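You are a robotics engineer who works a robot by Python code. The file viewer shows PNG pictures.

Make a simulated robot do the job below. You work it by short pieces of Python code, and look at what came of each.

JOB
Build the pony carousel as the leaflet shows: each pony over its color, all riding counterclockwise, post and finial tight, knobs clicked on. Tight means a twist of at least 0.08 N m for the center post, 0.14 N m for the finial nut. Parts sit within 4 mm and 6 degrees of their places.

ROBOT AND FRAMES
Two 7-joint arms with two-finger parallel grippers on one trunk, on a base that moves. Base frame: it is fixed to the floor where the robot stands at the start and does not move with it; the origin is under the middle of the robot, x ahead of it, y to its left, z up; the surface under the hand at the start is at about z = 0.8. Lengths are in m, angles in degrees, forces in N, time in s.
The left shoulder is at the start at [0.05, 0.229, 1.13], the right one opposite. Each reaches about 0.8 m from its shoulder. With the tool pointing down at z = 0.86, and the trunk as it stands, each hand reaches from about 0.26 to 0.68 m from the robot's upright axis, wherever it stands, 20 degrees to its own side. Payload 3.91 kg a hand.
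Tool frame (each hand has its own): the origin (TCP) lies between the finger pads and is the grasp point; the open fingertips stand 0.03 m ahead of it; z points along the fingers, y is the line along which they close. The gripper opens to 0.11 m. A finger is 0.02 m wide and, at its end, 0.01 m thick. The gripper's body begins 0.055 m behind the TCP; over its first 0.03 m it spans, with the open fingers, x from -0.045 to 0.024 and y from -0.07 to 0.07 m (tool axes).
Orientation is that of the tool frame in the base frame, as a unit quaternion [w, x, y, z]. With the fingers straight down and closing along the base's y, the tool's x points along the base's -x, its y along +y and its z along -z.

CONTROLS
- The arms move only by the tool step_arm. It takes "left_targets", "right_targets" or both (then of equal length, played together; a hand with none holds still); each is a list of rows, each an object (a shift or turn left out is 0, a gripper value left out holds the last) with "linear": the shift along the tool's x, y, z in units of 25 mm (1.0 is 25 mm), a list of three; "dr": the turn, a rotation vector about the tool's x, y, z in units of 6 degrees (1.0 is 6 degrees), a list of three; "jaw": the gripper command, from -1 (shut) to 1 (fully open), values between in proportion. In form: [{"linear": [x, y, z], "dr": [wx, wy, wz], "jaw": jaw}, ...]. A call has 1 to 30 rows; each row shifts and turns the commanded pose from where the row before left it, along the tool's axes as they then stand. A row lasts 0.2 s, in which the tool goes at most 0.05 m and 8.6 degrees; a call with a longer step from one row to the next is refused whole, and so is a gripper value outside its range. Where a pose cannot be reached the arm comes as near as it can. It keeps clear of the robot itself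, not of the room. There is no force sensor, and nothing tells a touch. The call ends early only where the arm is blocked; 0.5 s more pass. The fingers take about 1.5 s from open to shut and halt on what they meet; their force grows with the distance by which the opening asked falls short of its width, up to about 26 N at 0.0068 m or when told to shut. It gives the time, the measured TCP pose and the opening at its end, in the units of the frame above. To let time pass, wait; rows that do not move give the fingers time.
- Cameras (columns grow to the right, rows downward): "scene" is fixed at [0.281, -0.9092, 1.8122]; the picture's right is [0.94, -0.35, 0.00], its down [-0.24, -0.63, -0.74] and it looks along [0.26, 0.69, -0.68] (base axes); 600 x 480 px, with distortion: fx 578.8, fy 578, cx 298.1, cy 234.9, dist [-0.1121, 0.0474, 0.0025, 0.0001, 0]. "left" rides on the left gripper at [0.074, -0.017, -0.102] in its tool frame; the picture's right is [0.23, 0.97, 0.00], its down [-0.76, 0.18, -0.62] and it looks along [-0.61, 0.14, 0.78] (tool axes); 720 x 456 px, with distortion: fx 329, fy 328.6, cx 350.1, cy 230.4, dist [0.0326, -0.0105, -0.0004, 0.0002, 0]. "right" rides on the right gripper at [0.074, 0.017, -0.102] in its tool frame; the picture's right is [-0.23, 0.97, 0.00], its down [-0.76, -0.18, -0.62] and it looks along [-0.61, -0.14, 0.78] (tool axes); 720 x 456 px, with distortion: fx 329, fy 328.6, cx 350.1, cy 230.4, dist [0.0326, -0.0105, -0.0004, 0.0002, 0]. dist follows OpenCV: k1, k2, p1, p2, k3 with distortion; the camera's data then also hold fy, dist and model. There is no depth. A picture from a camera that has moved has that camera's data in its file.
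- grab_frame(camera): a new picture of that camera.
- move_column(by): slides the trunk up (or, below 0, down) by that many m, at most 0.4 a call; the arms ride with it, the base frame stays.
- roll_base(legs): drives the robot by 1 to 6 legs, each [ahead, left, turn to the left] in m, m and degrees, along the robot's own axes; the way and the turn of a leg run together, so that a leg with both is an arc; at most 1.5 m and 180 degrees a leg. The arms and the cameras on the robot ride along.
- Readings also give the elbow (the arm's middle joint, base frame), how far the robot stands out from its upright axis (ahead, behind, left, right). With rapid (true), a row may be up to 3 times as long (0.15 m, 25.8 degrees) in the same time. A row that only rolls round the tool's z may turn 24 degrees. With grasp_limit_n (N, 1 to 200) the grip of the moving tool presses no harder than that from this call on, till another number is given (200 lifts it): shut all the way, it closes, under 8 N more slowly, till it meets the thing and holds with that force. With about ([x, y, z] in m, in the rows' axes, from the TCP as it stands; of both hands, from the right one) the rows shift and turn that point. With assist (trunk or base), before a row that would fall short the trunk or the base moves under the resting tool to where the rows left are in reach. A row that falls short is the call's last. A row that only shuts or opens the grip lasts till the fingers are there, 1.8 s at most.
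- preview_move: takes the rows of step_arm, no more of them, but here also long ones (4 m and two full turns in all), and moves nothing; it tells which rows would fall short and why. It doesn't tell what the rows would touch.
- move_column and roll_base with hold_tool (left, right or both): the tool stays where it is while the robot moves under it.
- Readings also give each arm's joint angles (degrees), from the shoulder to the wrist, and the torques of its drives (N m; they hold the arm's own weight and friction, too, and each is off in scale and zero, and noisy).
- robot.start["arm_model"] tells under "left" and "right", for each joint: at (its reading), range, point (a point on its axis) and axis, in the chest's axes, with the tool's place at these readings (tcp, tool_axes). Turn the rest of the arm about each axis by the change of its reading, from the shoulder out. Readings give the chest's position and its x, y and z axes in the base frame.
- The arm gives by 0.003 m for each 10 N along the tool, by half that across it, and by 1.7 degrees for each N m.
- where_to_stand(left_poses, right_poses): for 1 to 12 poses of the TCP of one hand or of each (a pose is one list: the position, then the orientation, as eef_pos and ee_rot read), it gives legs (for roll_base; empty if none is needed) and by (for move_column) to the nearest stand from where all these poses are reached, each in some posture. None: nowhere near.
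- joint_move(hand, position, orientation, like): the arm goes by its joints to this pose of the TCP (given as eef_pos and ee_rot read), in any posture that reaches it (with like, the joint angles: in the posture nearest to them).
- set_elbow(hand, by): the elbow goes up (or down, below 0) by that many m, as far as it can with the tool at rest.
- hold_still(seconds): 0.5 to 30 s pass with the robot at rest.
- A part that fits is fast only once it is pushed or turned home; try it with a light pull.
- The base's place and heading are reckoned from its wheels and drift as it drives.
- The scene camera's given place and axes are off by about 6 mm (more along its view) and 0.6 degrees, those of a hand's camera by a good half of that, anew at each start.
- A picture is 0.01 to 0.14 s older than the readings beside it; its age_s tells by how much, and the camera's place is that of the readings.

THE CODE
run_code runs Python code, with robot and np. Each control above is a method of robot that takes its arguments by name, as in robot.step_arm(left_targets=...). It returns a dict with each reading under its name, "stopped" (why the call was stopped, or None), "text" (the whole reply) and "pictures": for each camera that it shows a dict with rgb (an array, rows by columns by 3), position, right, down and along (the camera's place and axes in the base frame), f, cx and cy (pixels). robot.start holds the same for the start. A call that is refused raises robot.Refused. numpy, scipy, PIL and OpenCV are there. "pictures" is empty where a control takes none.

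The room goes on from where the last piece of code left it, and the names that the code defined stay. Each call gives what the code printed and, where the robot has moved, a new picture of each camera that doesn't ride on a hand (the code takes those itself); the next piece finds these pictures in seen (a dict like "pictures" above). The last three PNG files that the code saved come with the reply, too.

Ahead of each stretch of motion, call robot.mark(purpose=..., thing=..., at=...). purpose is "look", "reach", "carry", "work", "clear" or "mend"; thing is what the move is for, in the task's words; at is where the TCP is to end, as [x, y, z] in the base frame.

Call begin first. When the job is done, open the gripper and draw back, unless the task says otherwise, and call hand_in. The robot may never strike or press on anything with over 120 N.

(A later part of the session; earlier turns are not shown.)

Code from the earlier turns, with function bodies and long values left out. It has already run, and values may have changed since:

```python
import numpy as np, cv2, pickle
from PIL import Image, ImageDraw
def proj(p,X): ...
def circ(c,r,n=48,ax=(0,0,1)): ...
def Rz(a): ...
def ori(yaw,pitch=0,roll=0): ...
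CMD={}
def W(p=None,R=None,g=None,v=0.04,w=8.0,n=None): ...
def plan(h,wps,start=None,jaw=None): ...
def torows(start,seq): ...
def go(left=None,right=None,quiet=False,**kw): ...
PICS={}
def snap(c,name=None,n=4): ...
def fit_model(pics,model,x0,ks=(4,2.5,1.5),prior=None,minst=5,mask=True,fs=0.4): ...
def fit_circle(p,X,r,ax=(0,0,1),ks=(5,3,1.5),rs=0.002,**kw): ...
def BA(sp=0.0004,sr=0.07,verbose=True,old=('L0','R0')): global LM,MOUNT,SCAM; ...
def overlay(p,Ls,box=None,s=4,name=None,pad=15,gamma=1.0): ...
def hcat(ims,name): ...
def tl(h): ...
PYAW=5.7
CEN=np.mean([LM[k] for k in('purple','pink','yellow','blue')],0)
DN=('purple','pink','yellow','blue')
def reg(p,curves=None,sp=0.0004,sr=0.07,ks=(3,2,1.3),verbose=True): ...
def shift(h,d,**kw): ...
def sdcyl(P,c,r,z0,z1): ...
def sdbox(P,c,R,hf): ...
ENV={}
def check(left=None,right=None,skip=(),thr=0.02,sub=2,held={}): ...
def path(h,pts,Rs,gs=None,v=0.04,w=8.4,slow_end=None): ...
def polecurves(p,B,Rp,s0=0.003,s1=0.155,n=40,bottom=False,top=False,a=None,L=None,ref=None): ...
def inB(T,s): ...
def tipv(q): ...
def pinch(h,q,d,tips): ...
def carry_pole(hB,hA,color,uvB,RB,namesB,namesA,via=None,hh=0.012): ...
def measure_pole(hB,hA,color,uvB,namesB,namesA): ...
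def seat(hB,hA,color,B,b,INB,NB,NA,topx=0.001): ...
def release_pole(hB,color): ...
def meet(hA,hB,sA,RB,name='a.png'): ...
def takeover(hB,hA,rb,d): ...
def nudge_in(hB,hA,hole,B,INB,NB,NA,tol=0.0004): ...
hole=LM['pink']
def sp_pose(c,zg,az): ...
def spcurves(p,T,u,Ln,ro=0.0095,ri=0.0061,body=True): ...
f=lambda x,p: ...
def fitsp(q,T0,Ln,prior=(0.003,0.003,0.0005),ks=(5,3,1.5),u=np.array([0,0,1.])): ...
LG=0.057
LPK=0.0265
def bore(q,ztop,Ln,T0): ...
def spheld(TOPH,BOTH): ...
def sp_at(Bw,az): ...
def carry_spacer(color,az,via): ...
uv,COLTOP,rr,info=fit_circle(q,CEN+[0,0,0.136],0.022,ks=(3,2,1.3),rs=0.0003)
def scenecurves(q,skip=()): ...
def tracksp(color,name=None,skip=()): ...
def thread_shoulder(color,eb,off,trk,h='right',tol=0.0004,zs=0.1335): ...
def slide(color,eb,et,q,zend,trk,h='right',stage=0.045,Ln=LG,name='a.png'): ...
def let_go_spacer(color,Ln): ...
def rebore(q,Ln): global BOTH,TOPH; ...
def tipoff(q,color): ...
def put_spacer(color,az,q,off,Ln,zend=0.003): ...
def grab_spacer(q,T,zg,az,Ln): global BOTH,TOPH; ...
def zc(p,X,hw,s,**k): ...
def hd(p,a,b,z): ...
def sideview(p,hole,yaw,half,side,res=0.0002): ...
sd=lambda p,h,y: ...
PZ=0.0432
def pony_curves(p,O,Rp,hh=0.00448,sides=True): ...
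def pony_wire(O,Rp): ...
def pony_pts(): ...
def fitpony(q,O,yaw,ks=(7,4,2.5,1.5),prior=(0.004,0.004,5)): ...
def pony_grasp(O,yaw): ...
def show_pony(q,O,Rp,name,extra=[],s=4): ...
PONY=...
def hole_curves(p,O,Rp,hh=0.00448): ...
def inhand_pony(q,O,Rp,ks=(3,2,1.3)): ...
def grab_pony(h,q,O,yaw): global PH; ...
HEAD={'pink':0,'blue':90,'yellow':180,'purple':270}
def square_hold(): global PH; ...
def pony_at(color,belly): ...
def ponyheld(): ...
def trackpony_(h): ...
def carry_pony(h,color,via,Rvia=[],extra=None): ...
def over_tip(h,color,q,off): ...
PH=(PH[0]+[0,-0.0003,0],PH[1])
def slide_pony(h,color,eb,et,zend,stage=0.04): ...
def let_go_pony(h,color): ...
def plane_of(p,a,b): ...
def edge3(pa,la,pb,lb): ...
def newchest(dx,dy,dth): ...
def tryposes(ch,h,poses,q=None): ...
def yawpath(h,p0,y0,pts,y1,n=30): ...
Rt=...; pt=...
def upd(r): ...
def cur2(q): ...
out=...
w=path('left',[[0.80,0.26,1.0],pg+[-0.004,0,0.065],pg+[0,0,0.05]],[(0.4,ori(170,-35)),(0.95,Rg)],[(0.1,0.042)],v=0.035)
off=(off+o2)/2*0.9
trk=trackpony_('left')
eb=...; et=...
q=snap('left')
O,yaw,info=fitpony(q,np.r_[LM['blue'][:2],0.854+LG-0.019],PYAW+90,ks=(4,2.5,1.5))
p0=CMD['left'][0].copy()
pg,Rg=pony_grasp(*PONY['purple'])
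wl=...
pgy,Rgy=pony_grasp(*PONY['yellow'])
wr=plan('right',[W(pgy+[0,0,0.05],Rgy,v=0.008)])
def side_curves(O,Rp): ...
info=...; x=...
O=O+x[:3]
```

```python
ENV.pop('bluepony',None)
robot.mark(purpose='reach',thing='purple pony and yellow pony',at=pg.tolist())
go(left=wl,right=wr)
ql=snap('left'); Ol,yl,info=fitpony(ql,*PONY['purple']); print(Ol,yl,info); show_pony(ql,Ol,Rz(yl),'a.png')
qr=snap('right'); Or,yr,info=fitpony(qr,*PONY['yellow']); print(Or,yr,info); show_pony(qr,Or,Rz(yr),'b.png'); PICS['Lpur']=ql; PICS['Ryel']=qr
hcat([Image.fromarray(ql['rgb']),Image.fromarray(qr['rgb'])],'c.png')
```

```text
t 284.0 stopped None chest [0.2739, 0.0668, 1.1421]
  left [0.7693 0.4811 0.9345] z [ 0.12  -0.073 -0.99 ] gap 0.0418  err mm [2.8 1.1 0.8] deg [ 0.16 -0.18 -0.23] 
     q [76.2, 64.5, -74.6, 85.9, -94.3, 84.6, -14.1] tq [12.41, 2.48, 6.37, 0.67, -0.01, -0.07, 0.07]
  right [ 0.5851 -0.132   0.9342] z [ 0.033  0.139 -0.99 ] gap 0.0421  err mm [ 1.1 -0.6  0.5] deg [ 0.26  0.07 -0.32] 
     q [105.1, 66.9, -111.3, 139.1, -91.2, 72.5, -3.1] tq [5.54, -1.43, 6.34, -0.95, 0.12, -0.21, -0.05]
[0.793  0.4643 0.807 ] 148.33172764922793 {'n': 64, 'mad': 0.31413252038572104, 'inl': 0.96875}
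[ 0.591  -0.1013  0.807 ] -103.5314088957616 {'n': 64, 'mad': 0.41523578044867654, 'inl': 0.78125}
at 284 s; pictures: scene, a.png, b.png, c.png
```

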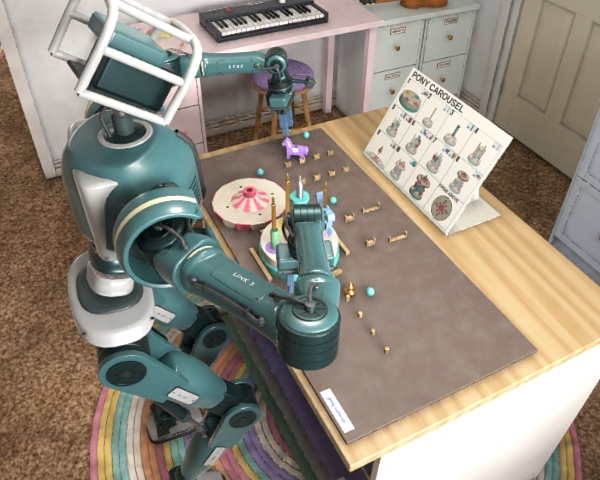

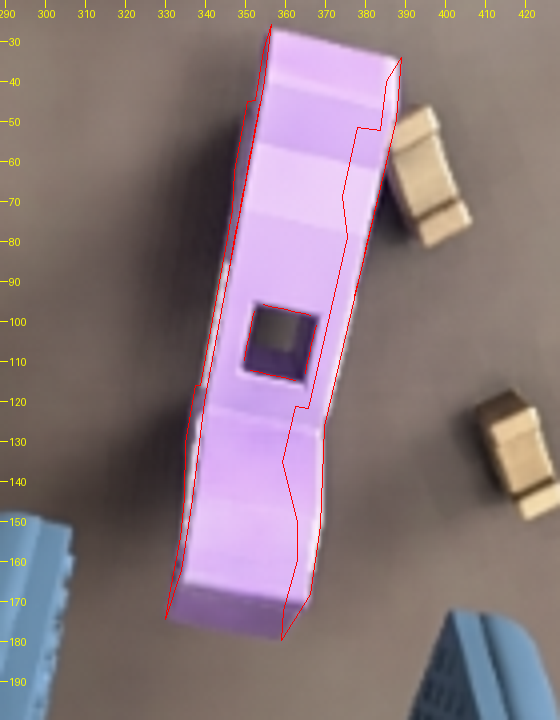

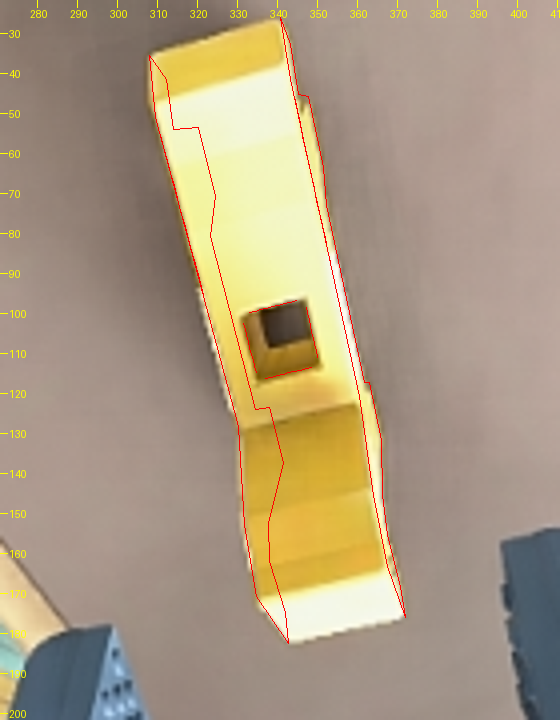

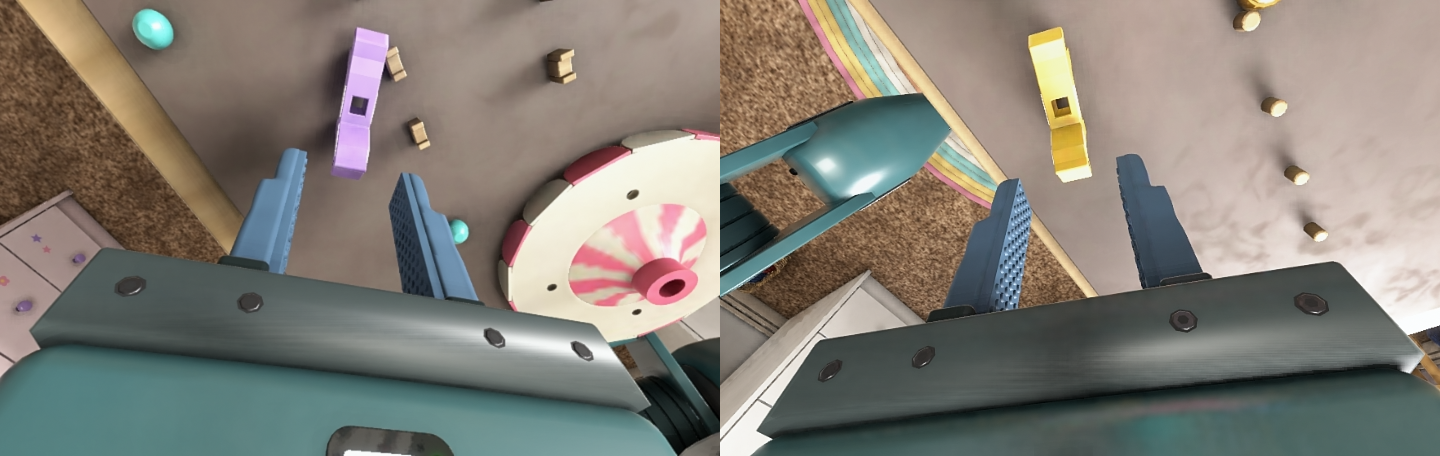

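```python
PONY['purple']=(Ol,yl)
robot.mark(purpose='reach',thing='yellow pony',at=pony_grasp(Or,yr)[0].tolist())
q=grab_pony('right',qr,Or,yr); square_hold(); print(PH)
p0=CMD['right'][0].copy(); hole=LM['yellow']; out=(hole-CEN)/0.066; pt,Rt=pony_at('yellow',hole+out*0.024+[0,0,0.182]); print(pt)
via=[p0+[0.002,0,0.05],[0.595,-0.10,1.03],[0.595,-0.02,1.118],[0.60,0.07,1.132]]
w=path('right',via+[pt],[(1,CMD['right'][1]),(0.92,Rt)],v=0.035); ENV.pop('yellowpony',None); print(check(right=w,held={'right':ponyheld()},skip=('mat',),lim=0.004))
```

```text
[ 0.591  -0.1017  0.807 ] -103.35077856052693 {'n': 64, 'mad': 0.6226645738735823, 'inl': 0.53125} d [ 0.0015  0.0009 -0.0011]
Traceback (most recent call last):
  File "code143", line 3, in <module>
    q=grab_pony('right',qr,Or,yr); square_hold(); print(PH)
AssertionError
at 285 s; pictures: scene
```

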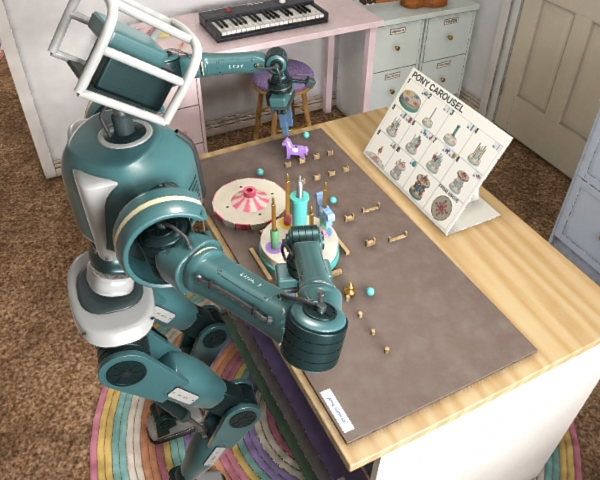

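```python
h='right'; q=snap(h); O,yaw,info=fitpony(q,Or,yr); print(O,yaw,info); show_pony(q,O,Rz(yaw),'a.png',s=5)
O2,Rp=inhand_pony(q,O,Rz(yaw))
```

```text
[ 0.591  -0.1017  0.807 ] -103.34283797943014 {'n': 64, 'mad': 0.6145354844707154, 'inl': 0.53125}
in-hand fit [ 0.02 -0.02] [-0.8  -0.54  0.01] {'n': 78, 'mad': 0.3519616230434066, 'inl': 0.6538461538461539}
at 285 s; pictures: a.png
```

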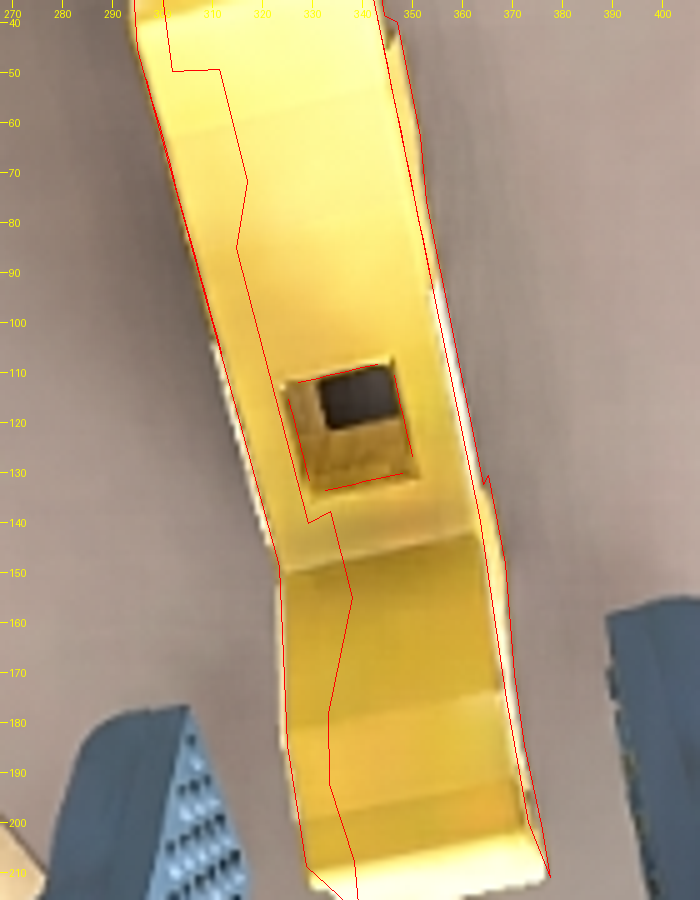

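```python
def close_pony(h,q,O,yaw):
    global PH
    p,R=q['T']; d=R.T@(pony_grasp(O,yaw)[0]-p); assert np.abs(d).max()<0.006
    CMD[h]=q['T']; go(**{h:[W(p+R@(d*[0.7,0.8,0.7]),pony_grasp(O,yaw)[1],g=0.024)]},quiet=True); r=go(**{h:[W(g=0.0)]},quiet=True); print('gap',r[h+'_finger_gap'])
    q=snap(h); p,R=q['T']; CMD[h]=q['T']; y2=np.degrees(np.arctan2(R[1,1],R[0,1]))-90; O=O-R[:,1]*[1,1,0]*((O+[0,0,PZ]-p)@R[:,1])
    O,yaw,info=fitpony(q,O,y2,ks=(5,3,1.5),prior=(0.003,0.003,1)); O,Rp=inhand_pony(q,O,Rz(yaw)); PH=(R.T@(O-p),R.T@Rp); print('held',PH[0],'axes',PH[1].T.round(3).tolist())
    u=proj(q,O+Rp[:,2]*PZ); overlay(q,hole_curves(q,O,Rp),box=(u[0]-50,u[1]-60,u[0]+50,u[1]+80),s=5,name='a.png'); return q
def grab_pony(h,q,O,yaw):
    CMD[h]=q['T']; pg,Rg=pony_grasp(O,yaw)
    go(**{h:[W(pg+[0,0,0.02],Rg,g=0.036,v=0.02),W(pg,Rg,v=0.01)]},quiet=True)
    q=snap(h); O,yaw,info=fitpony(q,O,yaw); print(O,yaw,info); assert info['inl']>0.45
    return close_pony(h,q,O,yaw)
q=close_pony('right',q,O,yaw); square_hold(); print(PH)
p0=CMD['right'][0].copy(); hole=LM['yellow']; out=(hole-CEN)/0.066; pt,Rt=pony_at('yellow',hole+out*0.024+[0,0,0.182]); print(pt)
via=[p0+[0.002,0,0.05],[0.595,-0.10,1.03],[0.595,-0.02,1.118],[0.60,0.07,1.132]]
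w=path('right',via+[pt],[(1,CMD['right'][1]),(0.92,Rt)],v=0.035); ENV.pop('yellowpony',None); print(check(right=w,held={'right':ponyheld()},skip=('mat',),lim=0.004))
```

```text
gap 0.0172
in-hand fit [ 0.01 -0.02] [-0.56 -0.58  0.01] {'n': 78, 'mad': 0.3011284765025345, 'inl': 0.6410256410256411}
held [ 0.0199 -0.      0.0802] axes [[-0.988, -0.0, -0.152], [-0.001, 1.0, 0.007], [0.152, 0.007, -0.988]]
(array([0.0199, 0.0002, 0.0802]), array([[-0.9884,  0.    ,  0.152 ],
       [-0.    ,  1.    ,  0.    ],
       [-0.152 ,  0.    , -0.9884]]))
[0.6149 0.1589 1.0933]
right rows 14 ik err 0.0000 q end [ 130.    1. -101.   98.  -60.   76.   87.] min margin [38. 24. 33.  5. 70. 31. 85.]
  close: {'r:post': (0.0074, 9, 'held'), 'r:pole_yellow': (0.0162, 13, 'held')}
True
at 287 s; pictures: scene, a.png
```

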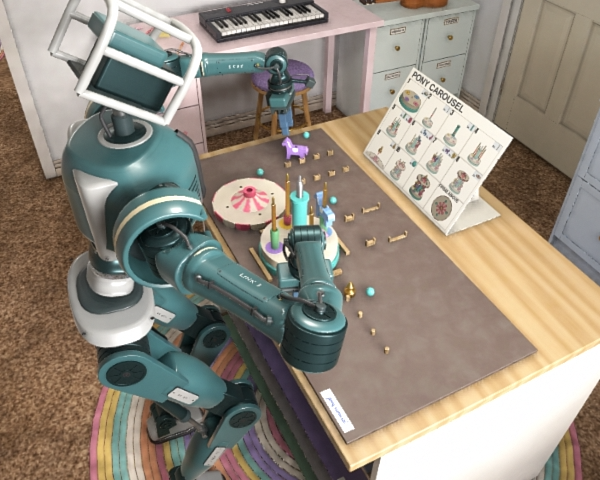

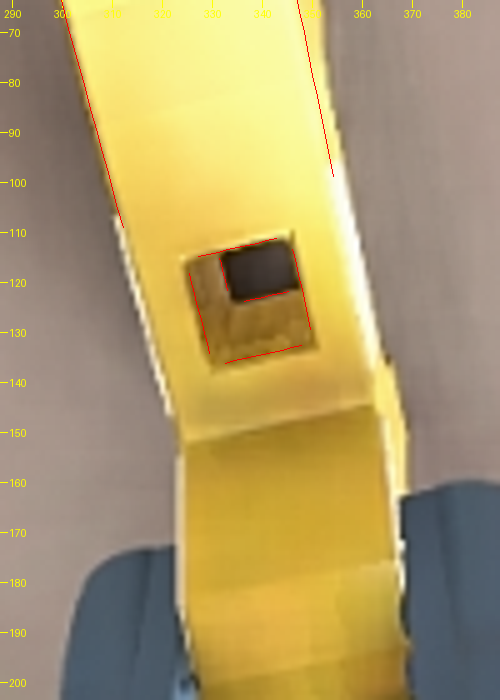

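```python
via=[p0+[0.002,0,0.05],[0.595,-0.10,1.035],[0.592,-0.02,1.128],[0.592,0.075,1.143]]
q,off=carry_pony('right','yellow',via); o2=tipoff(q,'yellow')
```

```text
whole way:
right rows 20 ik err 0.0000 q end [ 120.   -2. -117.  108.  -76.   58.   98.] min margin [36. 21. 30.  5. 70. 30. 74.]
  close: {'r:pole_purple': (0.0033, 19, 'rail'), 'r:column': (0.0071, 19, 'rail'), 'r:post': (0.0101, 19, 'rail'), 'r:pole_yellow': (0.0101, 19, 'rail')}
right rows 14 ik err 0.0000 q end [ 130.    1. -102.   98.  -59.   76.   86.] min margin [36. 24. 33.  5. 70. 30. 86.]
  close: {'r:pole_yellow': (0.0176, 13, 'held'), 'r:post': (0.0187, 9, 'held')}
t 289.9 stopped None chest [0.2732, 0.0663, 1.1424]
  right [0.6158 0.1608 1.0926] z [ 0.149  0.008 -0.989] gap 0.0171  err mm [ 0.9  1.9 -0.7] deg [-0.26  0.12 -0.42] 
     q [129.8, 0.2, -101.8, 97.3, -59.6, 76.0, 86.7] tq [9.12, 4.52, 6.35, -4.14, -0.18, -0.13, 0.06]
reg right [ 0.48 -0.66  0.6 ] [-0.08  0.08  0.06] 292 0.25 0.77
in-hand fit [-0.13  0.25] [ 1.62 -0.22 -0.61] {'n': 77, 'mad': 0.332849034515073, 'inl': 0.6493506493506493}
pole top offset mm [0.4957 0.433 ] {'n': 50, 'mad': 0.29181116481433317, 'inl': 0.76}
yellow tip [  0.79   0.42 152.  ] 0.0031 {'n': 61, 'mad': 0.2989304591661175, 'inl': 0.7704918032786885}
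at 290 s; pictures: scene, b.png
```

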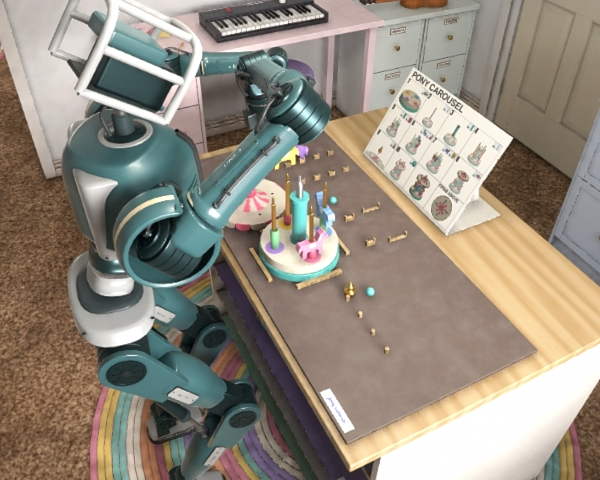

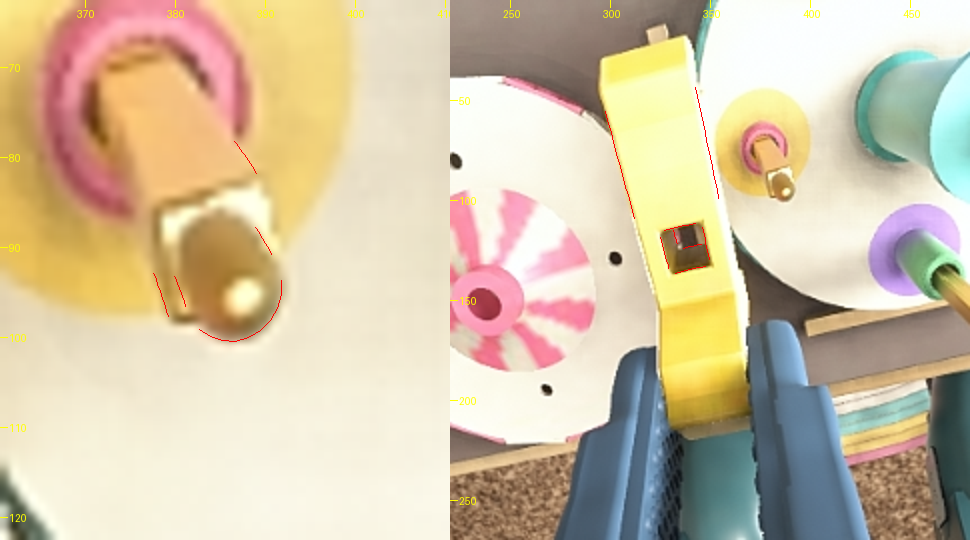

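```python
off=(off+o2)/2*0.9
trk=trackpony_('right'); eb,et,q=over_tip('right','yellow',q,off)
```

```text
belly rel hole mm [  0.43   1.2  163.28] top [  0.44   1.17 187.48] yaw 5.5 slip [0.1 0. ]
belly rel hole mm [ -0.8   -0.46 136.41] top [ -0.78  -0.54 160.61] yaw 5.4 slip [0.1 0.1]
at 292 s; pictures: scene, a.png
```

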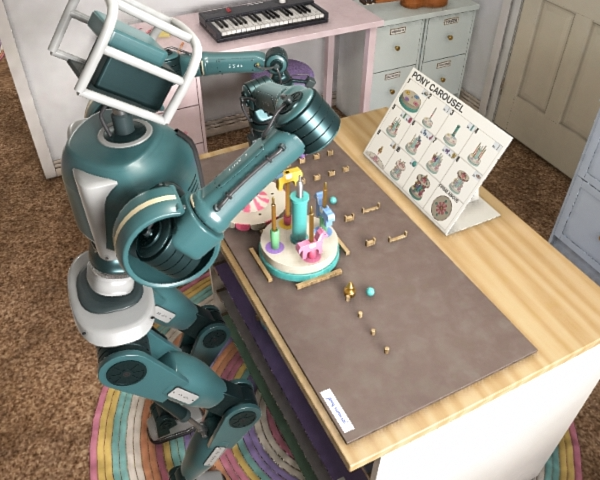

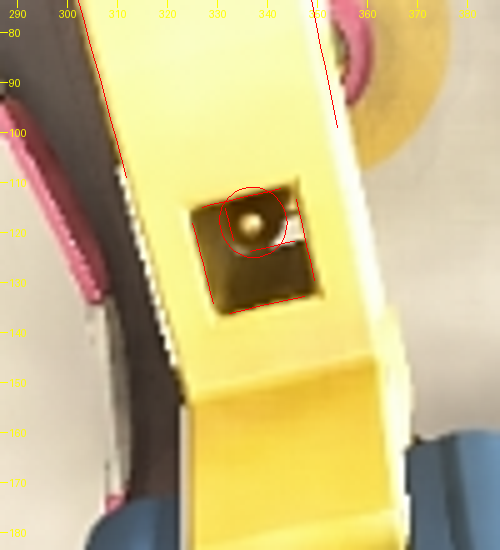

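```python
eb,et,q=thread_shoulder('yellow',eb,off*0.8,trk,h='right',tol=0.00045)
if eb[2]<0.1305: eb,et,q=slide_pony('right','yellow',eb,et,LPK+0.005)
```

```text
belly rel hole mm [  0.21  -0.32 137.05] top [  0.22  -0.39 161.25] yaw 5.3 slip [0.1 0.1]
belly rel hole mm [  0.52  -0.33 135.81] top [  0.55  -0.42 160.01] yaw 5.4 slip [0.1 0.1]
belly rel hole mm [  0.8    0.44 135.73] top [  0.82   0.36 159.93] yaw 5.4 slip [0.1 0.1]
belly rel hole mm [  0.87   1.59 129.48] top [  0.89   1.55 153.68] yaw 5.4 slip [-0.   0.2]
belly rel hole mm [ 0.17 -1.4  95.91] top [  0.19  -1.46 120.11] yaw 5.4 slip [ 0.5 -0.4]
belly rel hole mm [-0.49 -0.51 62.46] top [-0.46 -0.59 86.66] yaw 5.3 slip [ 0.6 -0.3]
belly rel hole mm [ 1.24  1.05 32.16] top [ 1.24  0.96 56.36] yaw 5.4 slip [ 0.5 -0.4]
t 298.5 stopped None chest [0.2724, 0.0663, 1.1431]
  right [0.6179 0.1362 0.9421] z [ 0.151  0.017 -0.988] gap 0.0171  err mm [-0.5 -0.5 -1.4] deg [0.17 0.03 0.07] 
     q [118.9, -2.1, -117.0, 107.7, -77.0, 57.8, 97.5] tq [8.64, 3.23, 5.93, -2.79, -0.15, 0.02, 0.04]
at 298 s; pictures: scene, a.png
```

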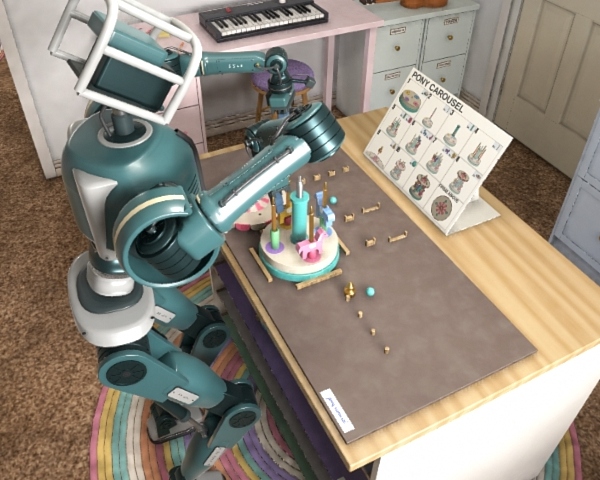

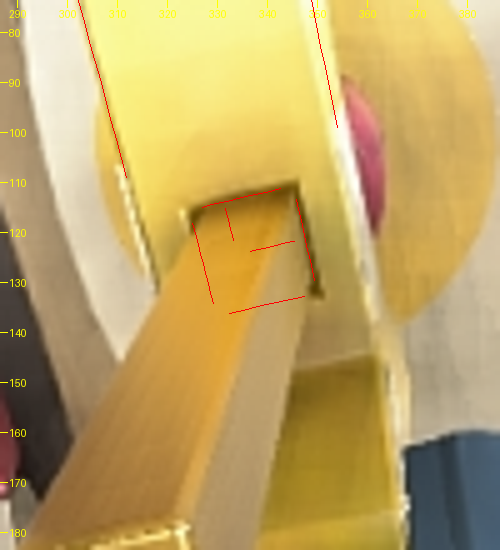

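```python
go(right=[shift('right',[-0.0007,-0.0004,-0.0035],v=0.004)],quiet=True); trk('yellow')
let_go_pony('right','yellow')
q=snap('right'); Image.fromarray(q['rgb']).save('a.png'); PICS['Ry2']=q
p0=CMD['right'][0].copy(); Robs=ori(88,92,180); pobs=np.array([0.665,-0.17,1.0])
wr=path('right',[p0+[-0.004,0.002,0.05],p0+[-0.012,0.002,0.11],[0.60,0.09,1.115],[0.61,-0.03,1.12],[0.645,-0.13,1.06],pobs],[(2,CMD['right'][1]),(4,ori(225,-35)),(6,Robs)],v=0.04)
tl('left'); pg,Rg=pony_grasp(*PONY['purple'])
wl=plan('left',[W(pg+[0,0,0.02],Rg,g=0.036,v=0.01),W(pg,Rg,v=0.007)])
print(check(left=wl,right=wr,skip=('purplepony',)))
print(robot.preview_move(right_targets=torows(CMD['right'],wr))['text'])
```

```text
belly rel hole mm [-0.09  1.91 27.95] top [-0.07  1.82 52.15] yaw 5.4 slip [ 0.6 -0.4]
left rows 17 ik err 0.0001 q end [ 73.  64. -79.  85. -95.  77. -13.] min margin [ 93.  82.  68.  58.  69.  32. 158.]
right rows 17 ik err 0.0002 q end [  95.   79. -124.  103.   11.   66. -123.] min margin [35. 22. 23.  2. 84. 45. 49.]
  close: {'r:head_yellow': (0.0042, 0, 'f+t'), 'r:pole_purple': (0.0074, 0, 'rail'), 'r:pole_yellow': (0.0113, 0, 'rail'), 'r:post': (0.0133, 0, 'rail'), 'r:column': (0.0195, 0, 'f+')}
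True
every row is in reach
at 300 s; pictures: scene, a.png
```

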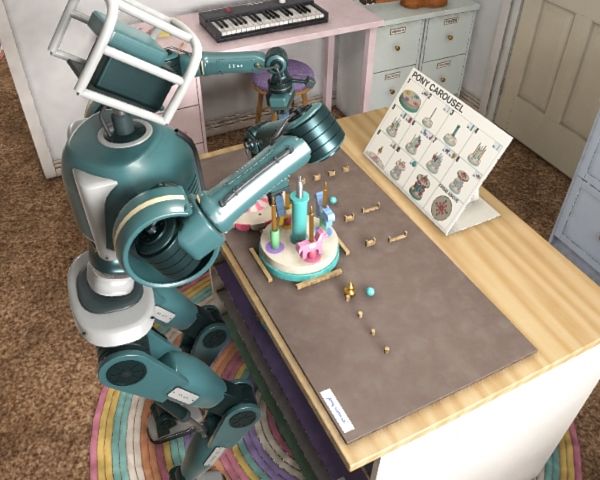

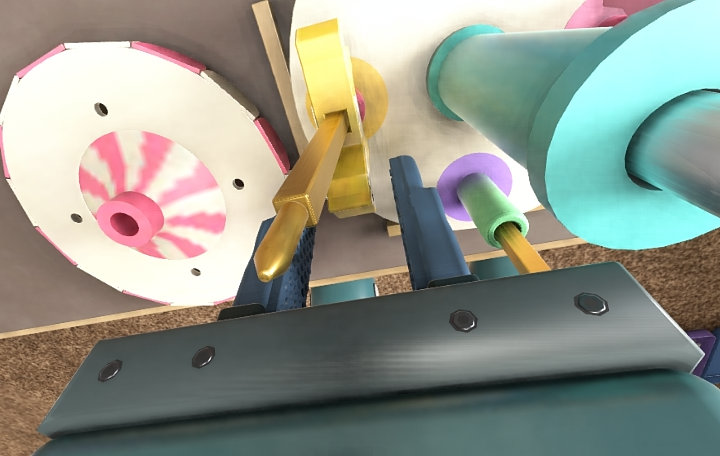

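```python
wr=path('right',[p0+[-0.004,0.001,0.05],p0+[-0.010,0.002,0.115],[0.625,0.11,1.118],[0.68,-0.01,1.125],[0.685,-0.125,1.06],pobs],[(2,CMD['right'][1]),(4,ori(225,-33)),(6,Robs)],v=0.04)
assert check(left=wl,right=wr,skip=('purplepony',))
assert 'every row' in robot.preview_move(right_targets=torows(CMD['right'],wr))['text']
robot.mark(purpose='reach',thing='purple pony',at=pg.tolist())
go(left=wl,right=wr)
qr=snap('right','Robs1'); Image.fromarray(qr['rgb']).resize((1440,912),Image.LANCZOS).save('b.png')
q=snap('left'); O,yaw,info=fitpony(q,*PONY['purple']); print(O,yaw,info); show_pony(q,O,Rz(yaw),'a.png')
```

```text
left rows 18 ik err 0.0001 q end [ 73.  64. -79.  85. -95.  77. -13.] min margin [ 93.  82.  68.  58.  69.  32. 158.]
right rows 18 ik err 0.0002 q end [  77.   80. -103.  103.    6.   66. -118.] min margin [38. 22. 34. 15. 85. 43. 54.]
  close: {'r:head_yellow': (0.0048, 0, 'f+t'), 'r:pole_purple': (0.0069, 0, 'rail'), 'r:pole_yellow': (0.0111, 0, 'rail'), 'r:post': (0.013, 0, 'rail'), 'r:column': (0.0191, 0, 'f+')}
t 304.0 stopped None chest [0.2723, 0.0664, 1.143]
  left [0.7632 0.4823 0.8829] z [ 0.121 -0.072 -0.99 ] gap 0.0357  err mm [-3.3  1.7 -0.8] deg [ 0.1  -0.14 -0.21] 
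     q [72.0, 64.9, -78.5, 85.9, -95.5, 76.8, -13.2] tq [11.94, 2.24, 6.45, 0.61, 0.01, -0.07, -0.02]
  right [ 0.6643 -0.1704  0.9999] z [0.037 0.999 0.037] gap 0.0359  err mm [-0.7 -0.4 -0.1] deg [ 0.11 -0.37 -0.13] 
     q [75.4, 80.4, -101.6, 102.6, 5.9, 65.7, -118.7] tq [6.07, 2.92, 7.67, 0.74, 0.74, 0.29, 0.05]
[0.7922 0.4643 0.807 ] 148.42828741375203 {'n': 64, 'mad': 0.3706876772816289, 'inl': 0.75}
at 304 s; pictures: scene, b.png, a.png
```

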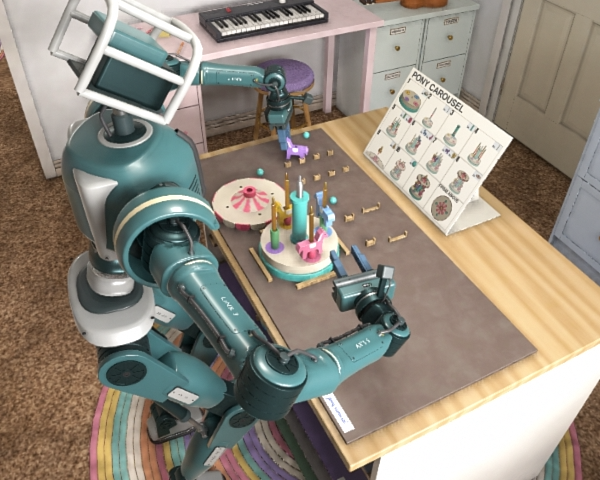

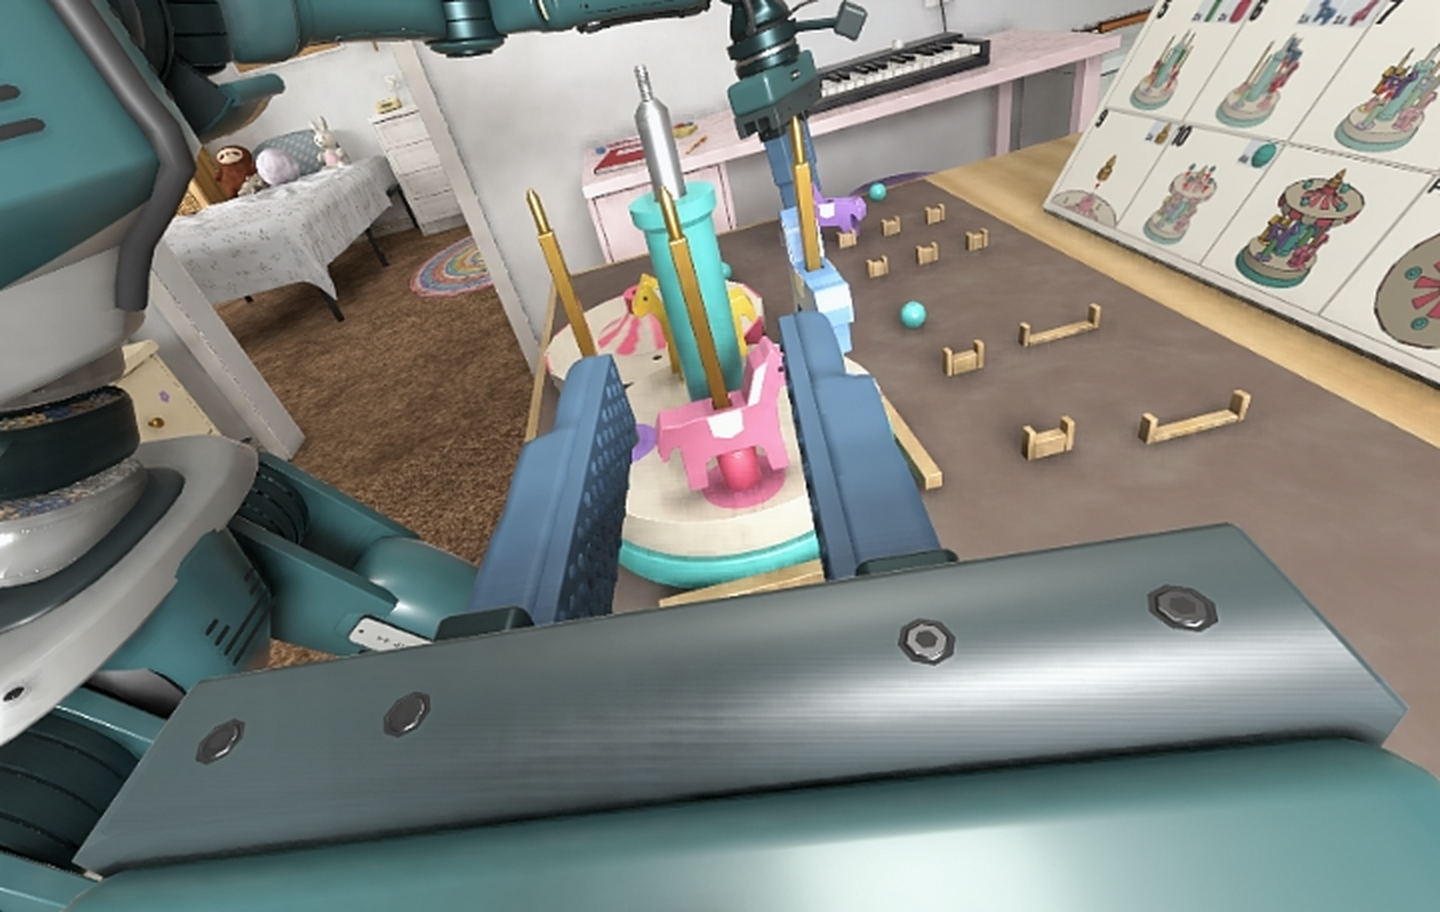

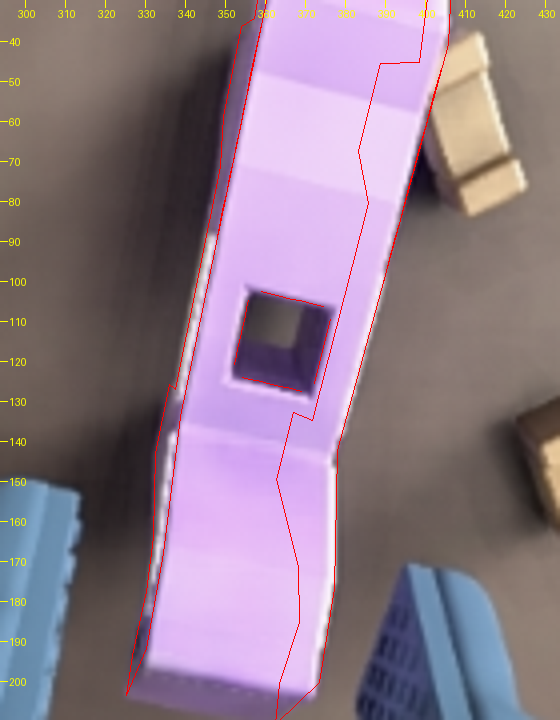

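```python
q=close_pony('left',q,O,yaw); square_hold(); print(PH); tl('right')
p0=CMD['left'][0].copy(); hole=LM['purple']; out=(hole-CEN)/0.066; pt,Rt=pony_at('purple',hole+out*0.024+[0,0,0.182]); print(pt)
ENV.pop('purplepony',None)
via=[p0+[0,0,0.05],[0.73,0.41,1.03],[0.64,0.27,1.115],[0.575,0.13,1.125]]
for Rv in ([(0.4,ori(70,-9)),(0.65,ori(-10,-9))],[(0.5,ori(210,-9))]):
    w=path('left',via+[pt],[(1,CMD['left'][1])]+Rv+[(0.92,Rt)],v=0.035)
    full=w+plan('left',[W(pony_at('purple',hole+[0,0,0.17])[0]),W(pony_at('purple',hole+[0,0,LG+0.002])[0],v=0.03)],start=w[-1][:2])
    print(check(left=w,held={'left':ponyheld()},skip=('mat',),lim=0.004)); check(left=full,skip=('mat',))
    rows=torows(CMD['left'],full if len(full)<=30 else [full[int(round(i))] for i in np.linspace(0,len(full)-1,30)]); print(robot.preview_move(left_targets=rows)['text'])
```

```text
gap 0.017
in-hand fit [0.04 0.04] [ 0.07 -1.42  0.06] {'n': 78, 'mad': 0.3374273023761749, 'inl': 0.8205128205128205}
held [0.0204 0.0001 0.0793] axes [[-0.987, 0.006, -0.16], [0.006, 1.0, 0.003], [0.16, 0.002, -0.987]]
(array([0.0204, 0.0001, 0.0793]), array([[-0.9872,  0.    ,  0.1598],
       [ 0.    ,  1.    ,  0.    ],
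       [-0.1598,  0.    , -0.9872]]))
[0.5681 0.0313 1.0919]
left rows 31 ik err 0.0001 q end [ 102.    1.  -75.  102.  -72.  111. -161.] min margin [66. 24. 70. 30. 70.  1. 11.]
  close: {'l:pole_purple': (0.0145, 30, 'held')}
True
left rows 36 ik err 0.0001 q end [  90.    3.  -87.  105.  -87.  102. -164.] min margin [66. 24. 60. 30. 70.  1.  7.]
  close: {'l:pole_pink': (0.0072, 35, 'rail'), 'l:post': (0.0104, 35, 'rail'), 'l:pole_purple': (0.0143, 33, 'f+t')}
every row is in reach
left rows 19 ik err 0.0002 q end [ 147.   -3. -115.  102.  -33.   72.  171.] min margin [22. 20. 32. 24. 70.  1.  1.]
  close: {'l:pole_purple': (0.0144, 18, 'held'), 'l:chest/arm': (0.0384, 18, 'arm16')}
True
left rows 24 ik err 0.0002 q end [ 139.  -14. -128.  105.  -38.   54.  171.] min margin [22.  9. 19. 24. 70.  1.  1.]
  close: {'l:pole_pink': (0.0072, 23, 'rail'), 'l:post': (0.0104, 23, 'rail'), 'l:pole_purple': (0.0143, 21, 'f+t'), 'l:chest/arm': (0.0158, 23, 'arm7')}
every row is in reach
at 306 s; pictures: scene, a.png
```

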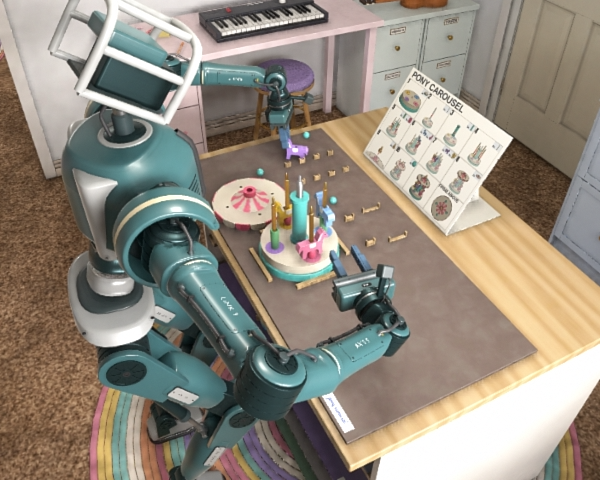

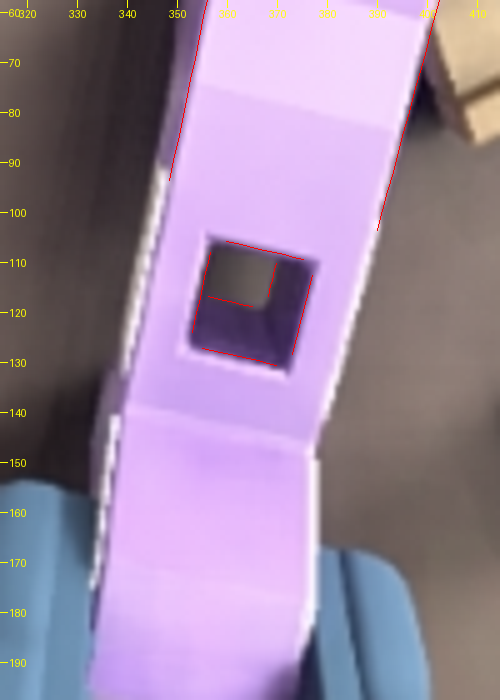

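```python
via=[p0+[0,0,0.05],[0.73,0.41,1.02],[0.63,0.27,1.095],[0.565,0.13,1.112]]
q,off=carry_pony('left','purple',via,[(0.38,ori(72,-9)),(0.64,ori(-6,-9))]); o2=tipoff(q,'purple')
```

```text
whole way:
left rows 36 ik err 0.0001 q end [  89.    3.  -86.  105.  -88.  103. -164.] min margin [69. 23. 61. 27. 70.  1.  7.]
  close: {'l:pole_pink': (0.009, 35, 'rail'), 'l:post': (0.0104, 35, 'rail'), 'l:pole_purple': (0.0143, 33, 'f+t')}
left rows 31 ik err 0.0001 q end [ 101.    0.  -74.  102.  -73.  112. -160.] min margin [69. 23. 70. 27. 70.  1. 12.]
  close: {'l:pole_purple': (0.0132, 30, 'held')}
t 313.1 stopped None chest [0.2733, 0.0668, 1.1416]
  left [0.567  0.0331 1.0941] z [-0.017  0.156 -0.988] gap 0.017  err mm [-1.1  1.8  2.2] deg [-0.19  0.16 -0.26] 
     q [110.4, 2.6, -81.7, 102.2, -65.5, 103.1, -164.2] tq [11.87, 2.07, 6.16, -1.55, -0.03, 0.13, 0.03]
reg left [ 1.6  -0.43  0.63] [ 0.04 -0.05  0.03] 330 0.78 0.45
in-hand fit [0.22 0.02] [0.01 0.14 0.89] {'n': 78, 'mad': 0.3324438292093599, 'inl': 0.6025641025641025}
pole top offset mm [-0.7705  1.4711] {'n': 36, 'mad': 0.549382929728258, 'inl': 0.6111111111111112}
purple tip [  0.26   1.36 152.  ] 0.0029 {'n': 61, 'mad': 0.19123061945998976, 'inl': 0.8032786885245902}
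at 313 s; pictures: scene, b.png
```

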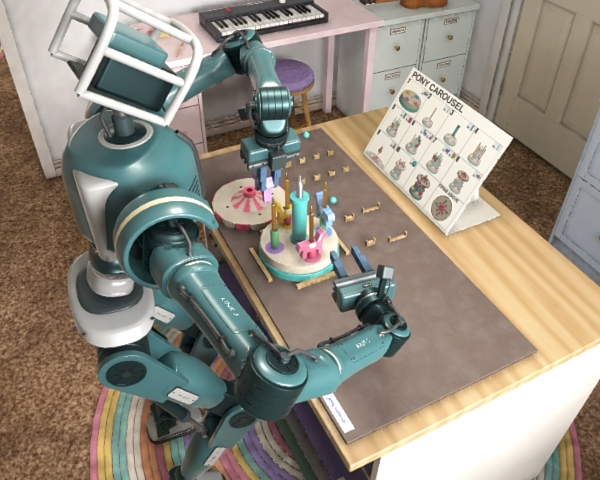

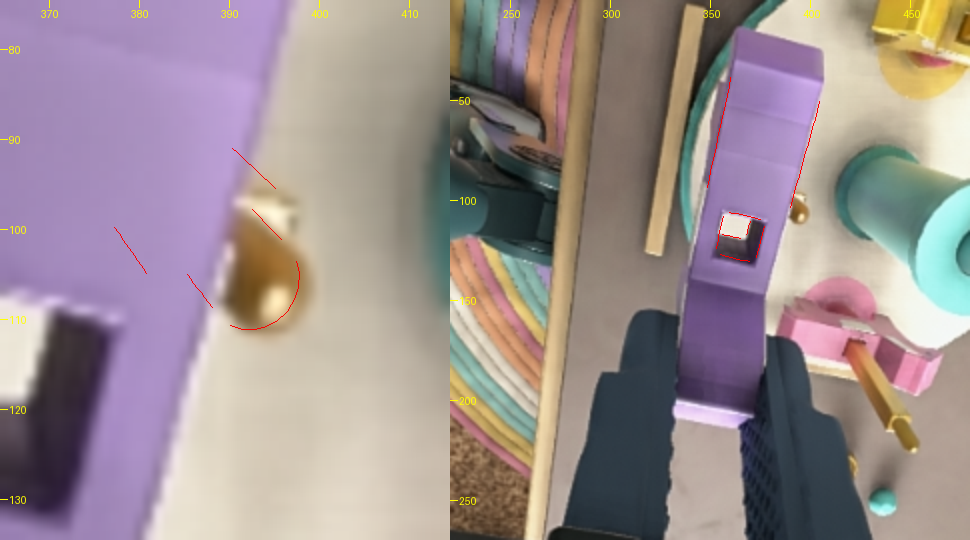

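```python
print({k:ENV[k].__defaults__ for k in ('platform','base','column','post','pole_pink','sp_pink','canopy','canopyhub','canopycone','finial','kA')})
print(list(PICS))
import copy
for k in ('R1','R3','R6','R7','R14','R19','R21','L3'):
    p=PICS[k]
    uv,C,r,info=fit_circle(p,np.r_[CEN[:2],0.854],0.1,ks=(4,2,1.3),rs=0.003); print(k,((C-np.r_[CEN[:2],0.854])*1e3).round(2),round(r,4),info, p['position'].round(3))
```

```text
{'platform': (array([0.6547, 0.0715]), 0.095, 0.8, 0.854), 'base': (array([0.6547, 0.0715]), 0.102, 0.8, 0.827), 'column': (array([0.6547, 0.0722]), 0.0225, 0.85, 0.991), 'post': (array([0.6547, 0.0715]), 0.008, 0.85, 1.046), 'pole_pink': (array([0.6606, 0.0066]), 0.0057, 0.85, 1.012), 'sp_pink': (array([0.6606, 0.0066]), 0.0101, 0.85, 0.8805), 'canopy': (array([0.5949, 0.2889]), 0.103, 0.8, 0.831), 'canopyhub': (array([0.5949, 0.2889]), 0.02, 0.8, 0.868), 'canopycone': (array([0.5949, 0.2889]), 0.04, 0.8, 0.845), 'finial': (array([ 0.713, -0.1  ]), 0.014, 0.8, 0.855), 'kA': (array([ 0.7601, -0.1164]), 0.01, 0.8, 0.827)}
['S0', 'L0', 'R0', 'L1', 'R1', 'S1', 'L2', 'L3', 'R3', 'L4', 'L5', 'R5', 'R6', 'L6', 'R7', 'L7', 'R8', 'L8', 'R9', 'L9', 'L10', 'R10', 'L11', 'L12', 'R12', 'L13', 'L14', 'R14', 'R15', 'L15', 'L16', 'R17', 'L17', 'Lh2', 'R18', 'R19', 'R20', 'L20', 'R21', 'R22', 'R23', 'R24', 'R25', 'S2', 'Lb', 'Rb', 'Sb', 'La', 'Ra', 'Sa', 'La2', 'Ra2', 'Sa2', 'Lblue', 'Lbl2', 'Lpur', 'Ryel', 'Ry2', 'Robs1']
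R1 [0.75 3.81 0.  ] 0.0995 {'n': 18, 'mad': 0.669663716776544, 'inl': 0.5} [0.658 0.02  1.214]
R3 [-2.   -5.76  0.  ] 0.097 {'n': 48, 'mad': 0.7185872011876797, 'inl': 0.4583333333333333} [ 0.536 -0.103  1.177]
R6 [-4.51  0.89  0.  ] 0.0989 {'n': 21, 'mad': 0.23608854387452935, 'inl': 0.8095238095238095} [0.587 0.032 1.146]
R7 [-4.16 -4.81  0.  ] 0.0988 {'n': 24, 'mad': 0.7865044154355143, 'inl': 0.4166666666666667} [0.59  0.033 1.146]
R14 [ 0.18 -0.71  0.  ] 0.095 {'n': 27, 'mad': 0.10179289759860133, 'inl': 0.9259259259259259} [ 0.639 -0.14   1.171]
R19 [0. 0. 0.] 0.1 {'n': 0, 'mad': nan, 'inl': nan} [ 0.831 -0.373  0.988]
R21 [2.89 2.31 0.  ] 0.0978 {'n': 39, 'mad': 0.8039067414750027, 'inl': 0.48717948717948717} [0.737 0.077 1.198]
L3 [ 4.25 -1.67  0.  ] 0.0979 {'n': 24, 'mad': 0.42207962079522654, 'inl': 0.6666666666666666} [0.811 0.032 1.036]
at 313 s; pictures: none, as the robot has not moved
```

```python
CEN=np.r_[np.mean([LM[k] for k in DN],0)[:2],0.854]; print(CEN,COLTOP)
RIDE={'pink':LPK,'blue':LG,'yellow':LPK}
CANOPY=[None]
def occluders(held=None):
    S=[lambda P:sdcyl(P,CEN,0.0175,0.854,0.99),lambda P:sdcyl(P,CEN,0.022,0.982,0.9895),lambda P:sdcyl(P,CEN,0.008,0.99,1.03),lambda P:sdcyl(P,CEN,0.003,0.99,1.046),lambda P:sdcyl(P,CEN,0.0925,0.8,0.851)]
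    def pony(O,Rp):
        return [lambda P:sdbox(P,O+Rp@[-0.005,0,0.0215],Rp,np.array([0.033,0.009,0.0215])),lambda P:sdbox(P,O+Rp@[0.025,0,0.054],Rp,np.array([0.016,0.009,0.014]))]
    for k in DN:
        S.append(lambda P,k=k:sdcyl(P,LM[k],0.0095,0.854,0.854+(LG if k in('blue','purple') else LPK)))
        if k in RIDE: S+=pony(np.r_[LM[k][:2],0.854+RIDE[k]-0.019],Rz(PYAW+HEAD[k]))
    if held is not None: S+=pony(*held)
    if CANOPY[0] is not None: c=CANOPY[0]; S.append(lambda P:sdcyl(P,c,0.103,c[2]-0.024,c[2]-0.002))
    return S
def visible(q,curves,S,pad=0.0015,own=0.008):
    out=[]; c=np.array(q['position'])
    for L in curves:
        D=c-L; n=np.linalg.norm(D,axis=1); D=D/n[:,None]; s=np.arange(own,0.25,0.002); P=L[:,None]+D[:,None]*np.minimum(s[None,:],n[:,None]-0.005)[...,None]
        d=np.min([f(P.reshape(-1,3)) for f in S],0).reshape(len(L),-1).min(1); ok=(d>pad)&((L-c)@q['along']>0.03)
        idx=np.flatnonzero(ok)
        for seg in np.split(idx,np.flatnonzero(np.diff(idx)>1)+1):
            if len(seg)>=3: out.append(L[seg])
    return out
def scenecurves(q,skip=(),held=None,poles=False):
    if held is None and skip and q['cam']!='scene': p,R=q['T']; held=(p+R@PH[0],R@PH[1])
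    S=occluders(held)
    out=visible(q,[circ(LM[k],0.0229,60) for k in DN]+[circ(CEN,0.095,200)],S)+visible(q,[circ(COLTOP,0.022,100)],S[2:],pad=0.0005)
    if poles:
        for k in DN:
            if k not in skip and np.linalg.norm((LM[k]-q['position'])[:2])>0.04: out+=visible(q,polecurves(q,LM[k]-[0,0,0.0245],Rz(PYAW),0.11,0.155,12,a=0.0037),S)
    return out
ql=snap('left'); cs=scenecurves(ql,('purple',)); reg(ql,cs,sp=0.0007,sr=0.1); overlay(ql,cs,box=(300,0,600,260),s=4,name='a.png'); o2=tipoff(ql,'purple'); tipoff(ql,'pink')
qr=snap('right'); cs=scenecurves(qr,poles=True); reg(qr,cs,sp=0.0007,sr=0.1); overlay(qr,cs+[circ(LM[k]+[0,0,0.152],0.003) for k in DN],box=(220,0,480,300),s=4,name='b.png')
```

```text
[0.6547 0.0722 0.854 ] [0.6551 0.0727 0.99  ]
reg left [ 1.44 -0.89  1.47] [ 0.1  -0.06 -0.  ] 180 0.44 0.78
purple tip [  0.32   1.   152.  ] 0.0029 {'n': 61, 'mad': 0.2026808609022106, 'inl': 0.819672131147541}
pink tip [  0.42  -1.95 152.  ] 0.0029 {'n': 25, 'mad': 0.3713648649680542, 'inl': 0.76}
reg right [ 1.12 -1.29  0.64] [-0.   -0.03 -0.08] 230 0.54 0.56
at 313 s; pictures: a.png, b.png
```

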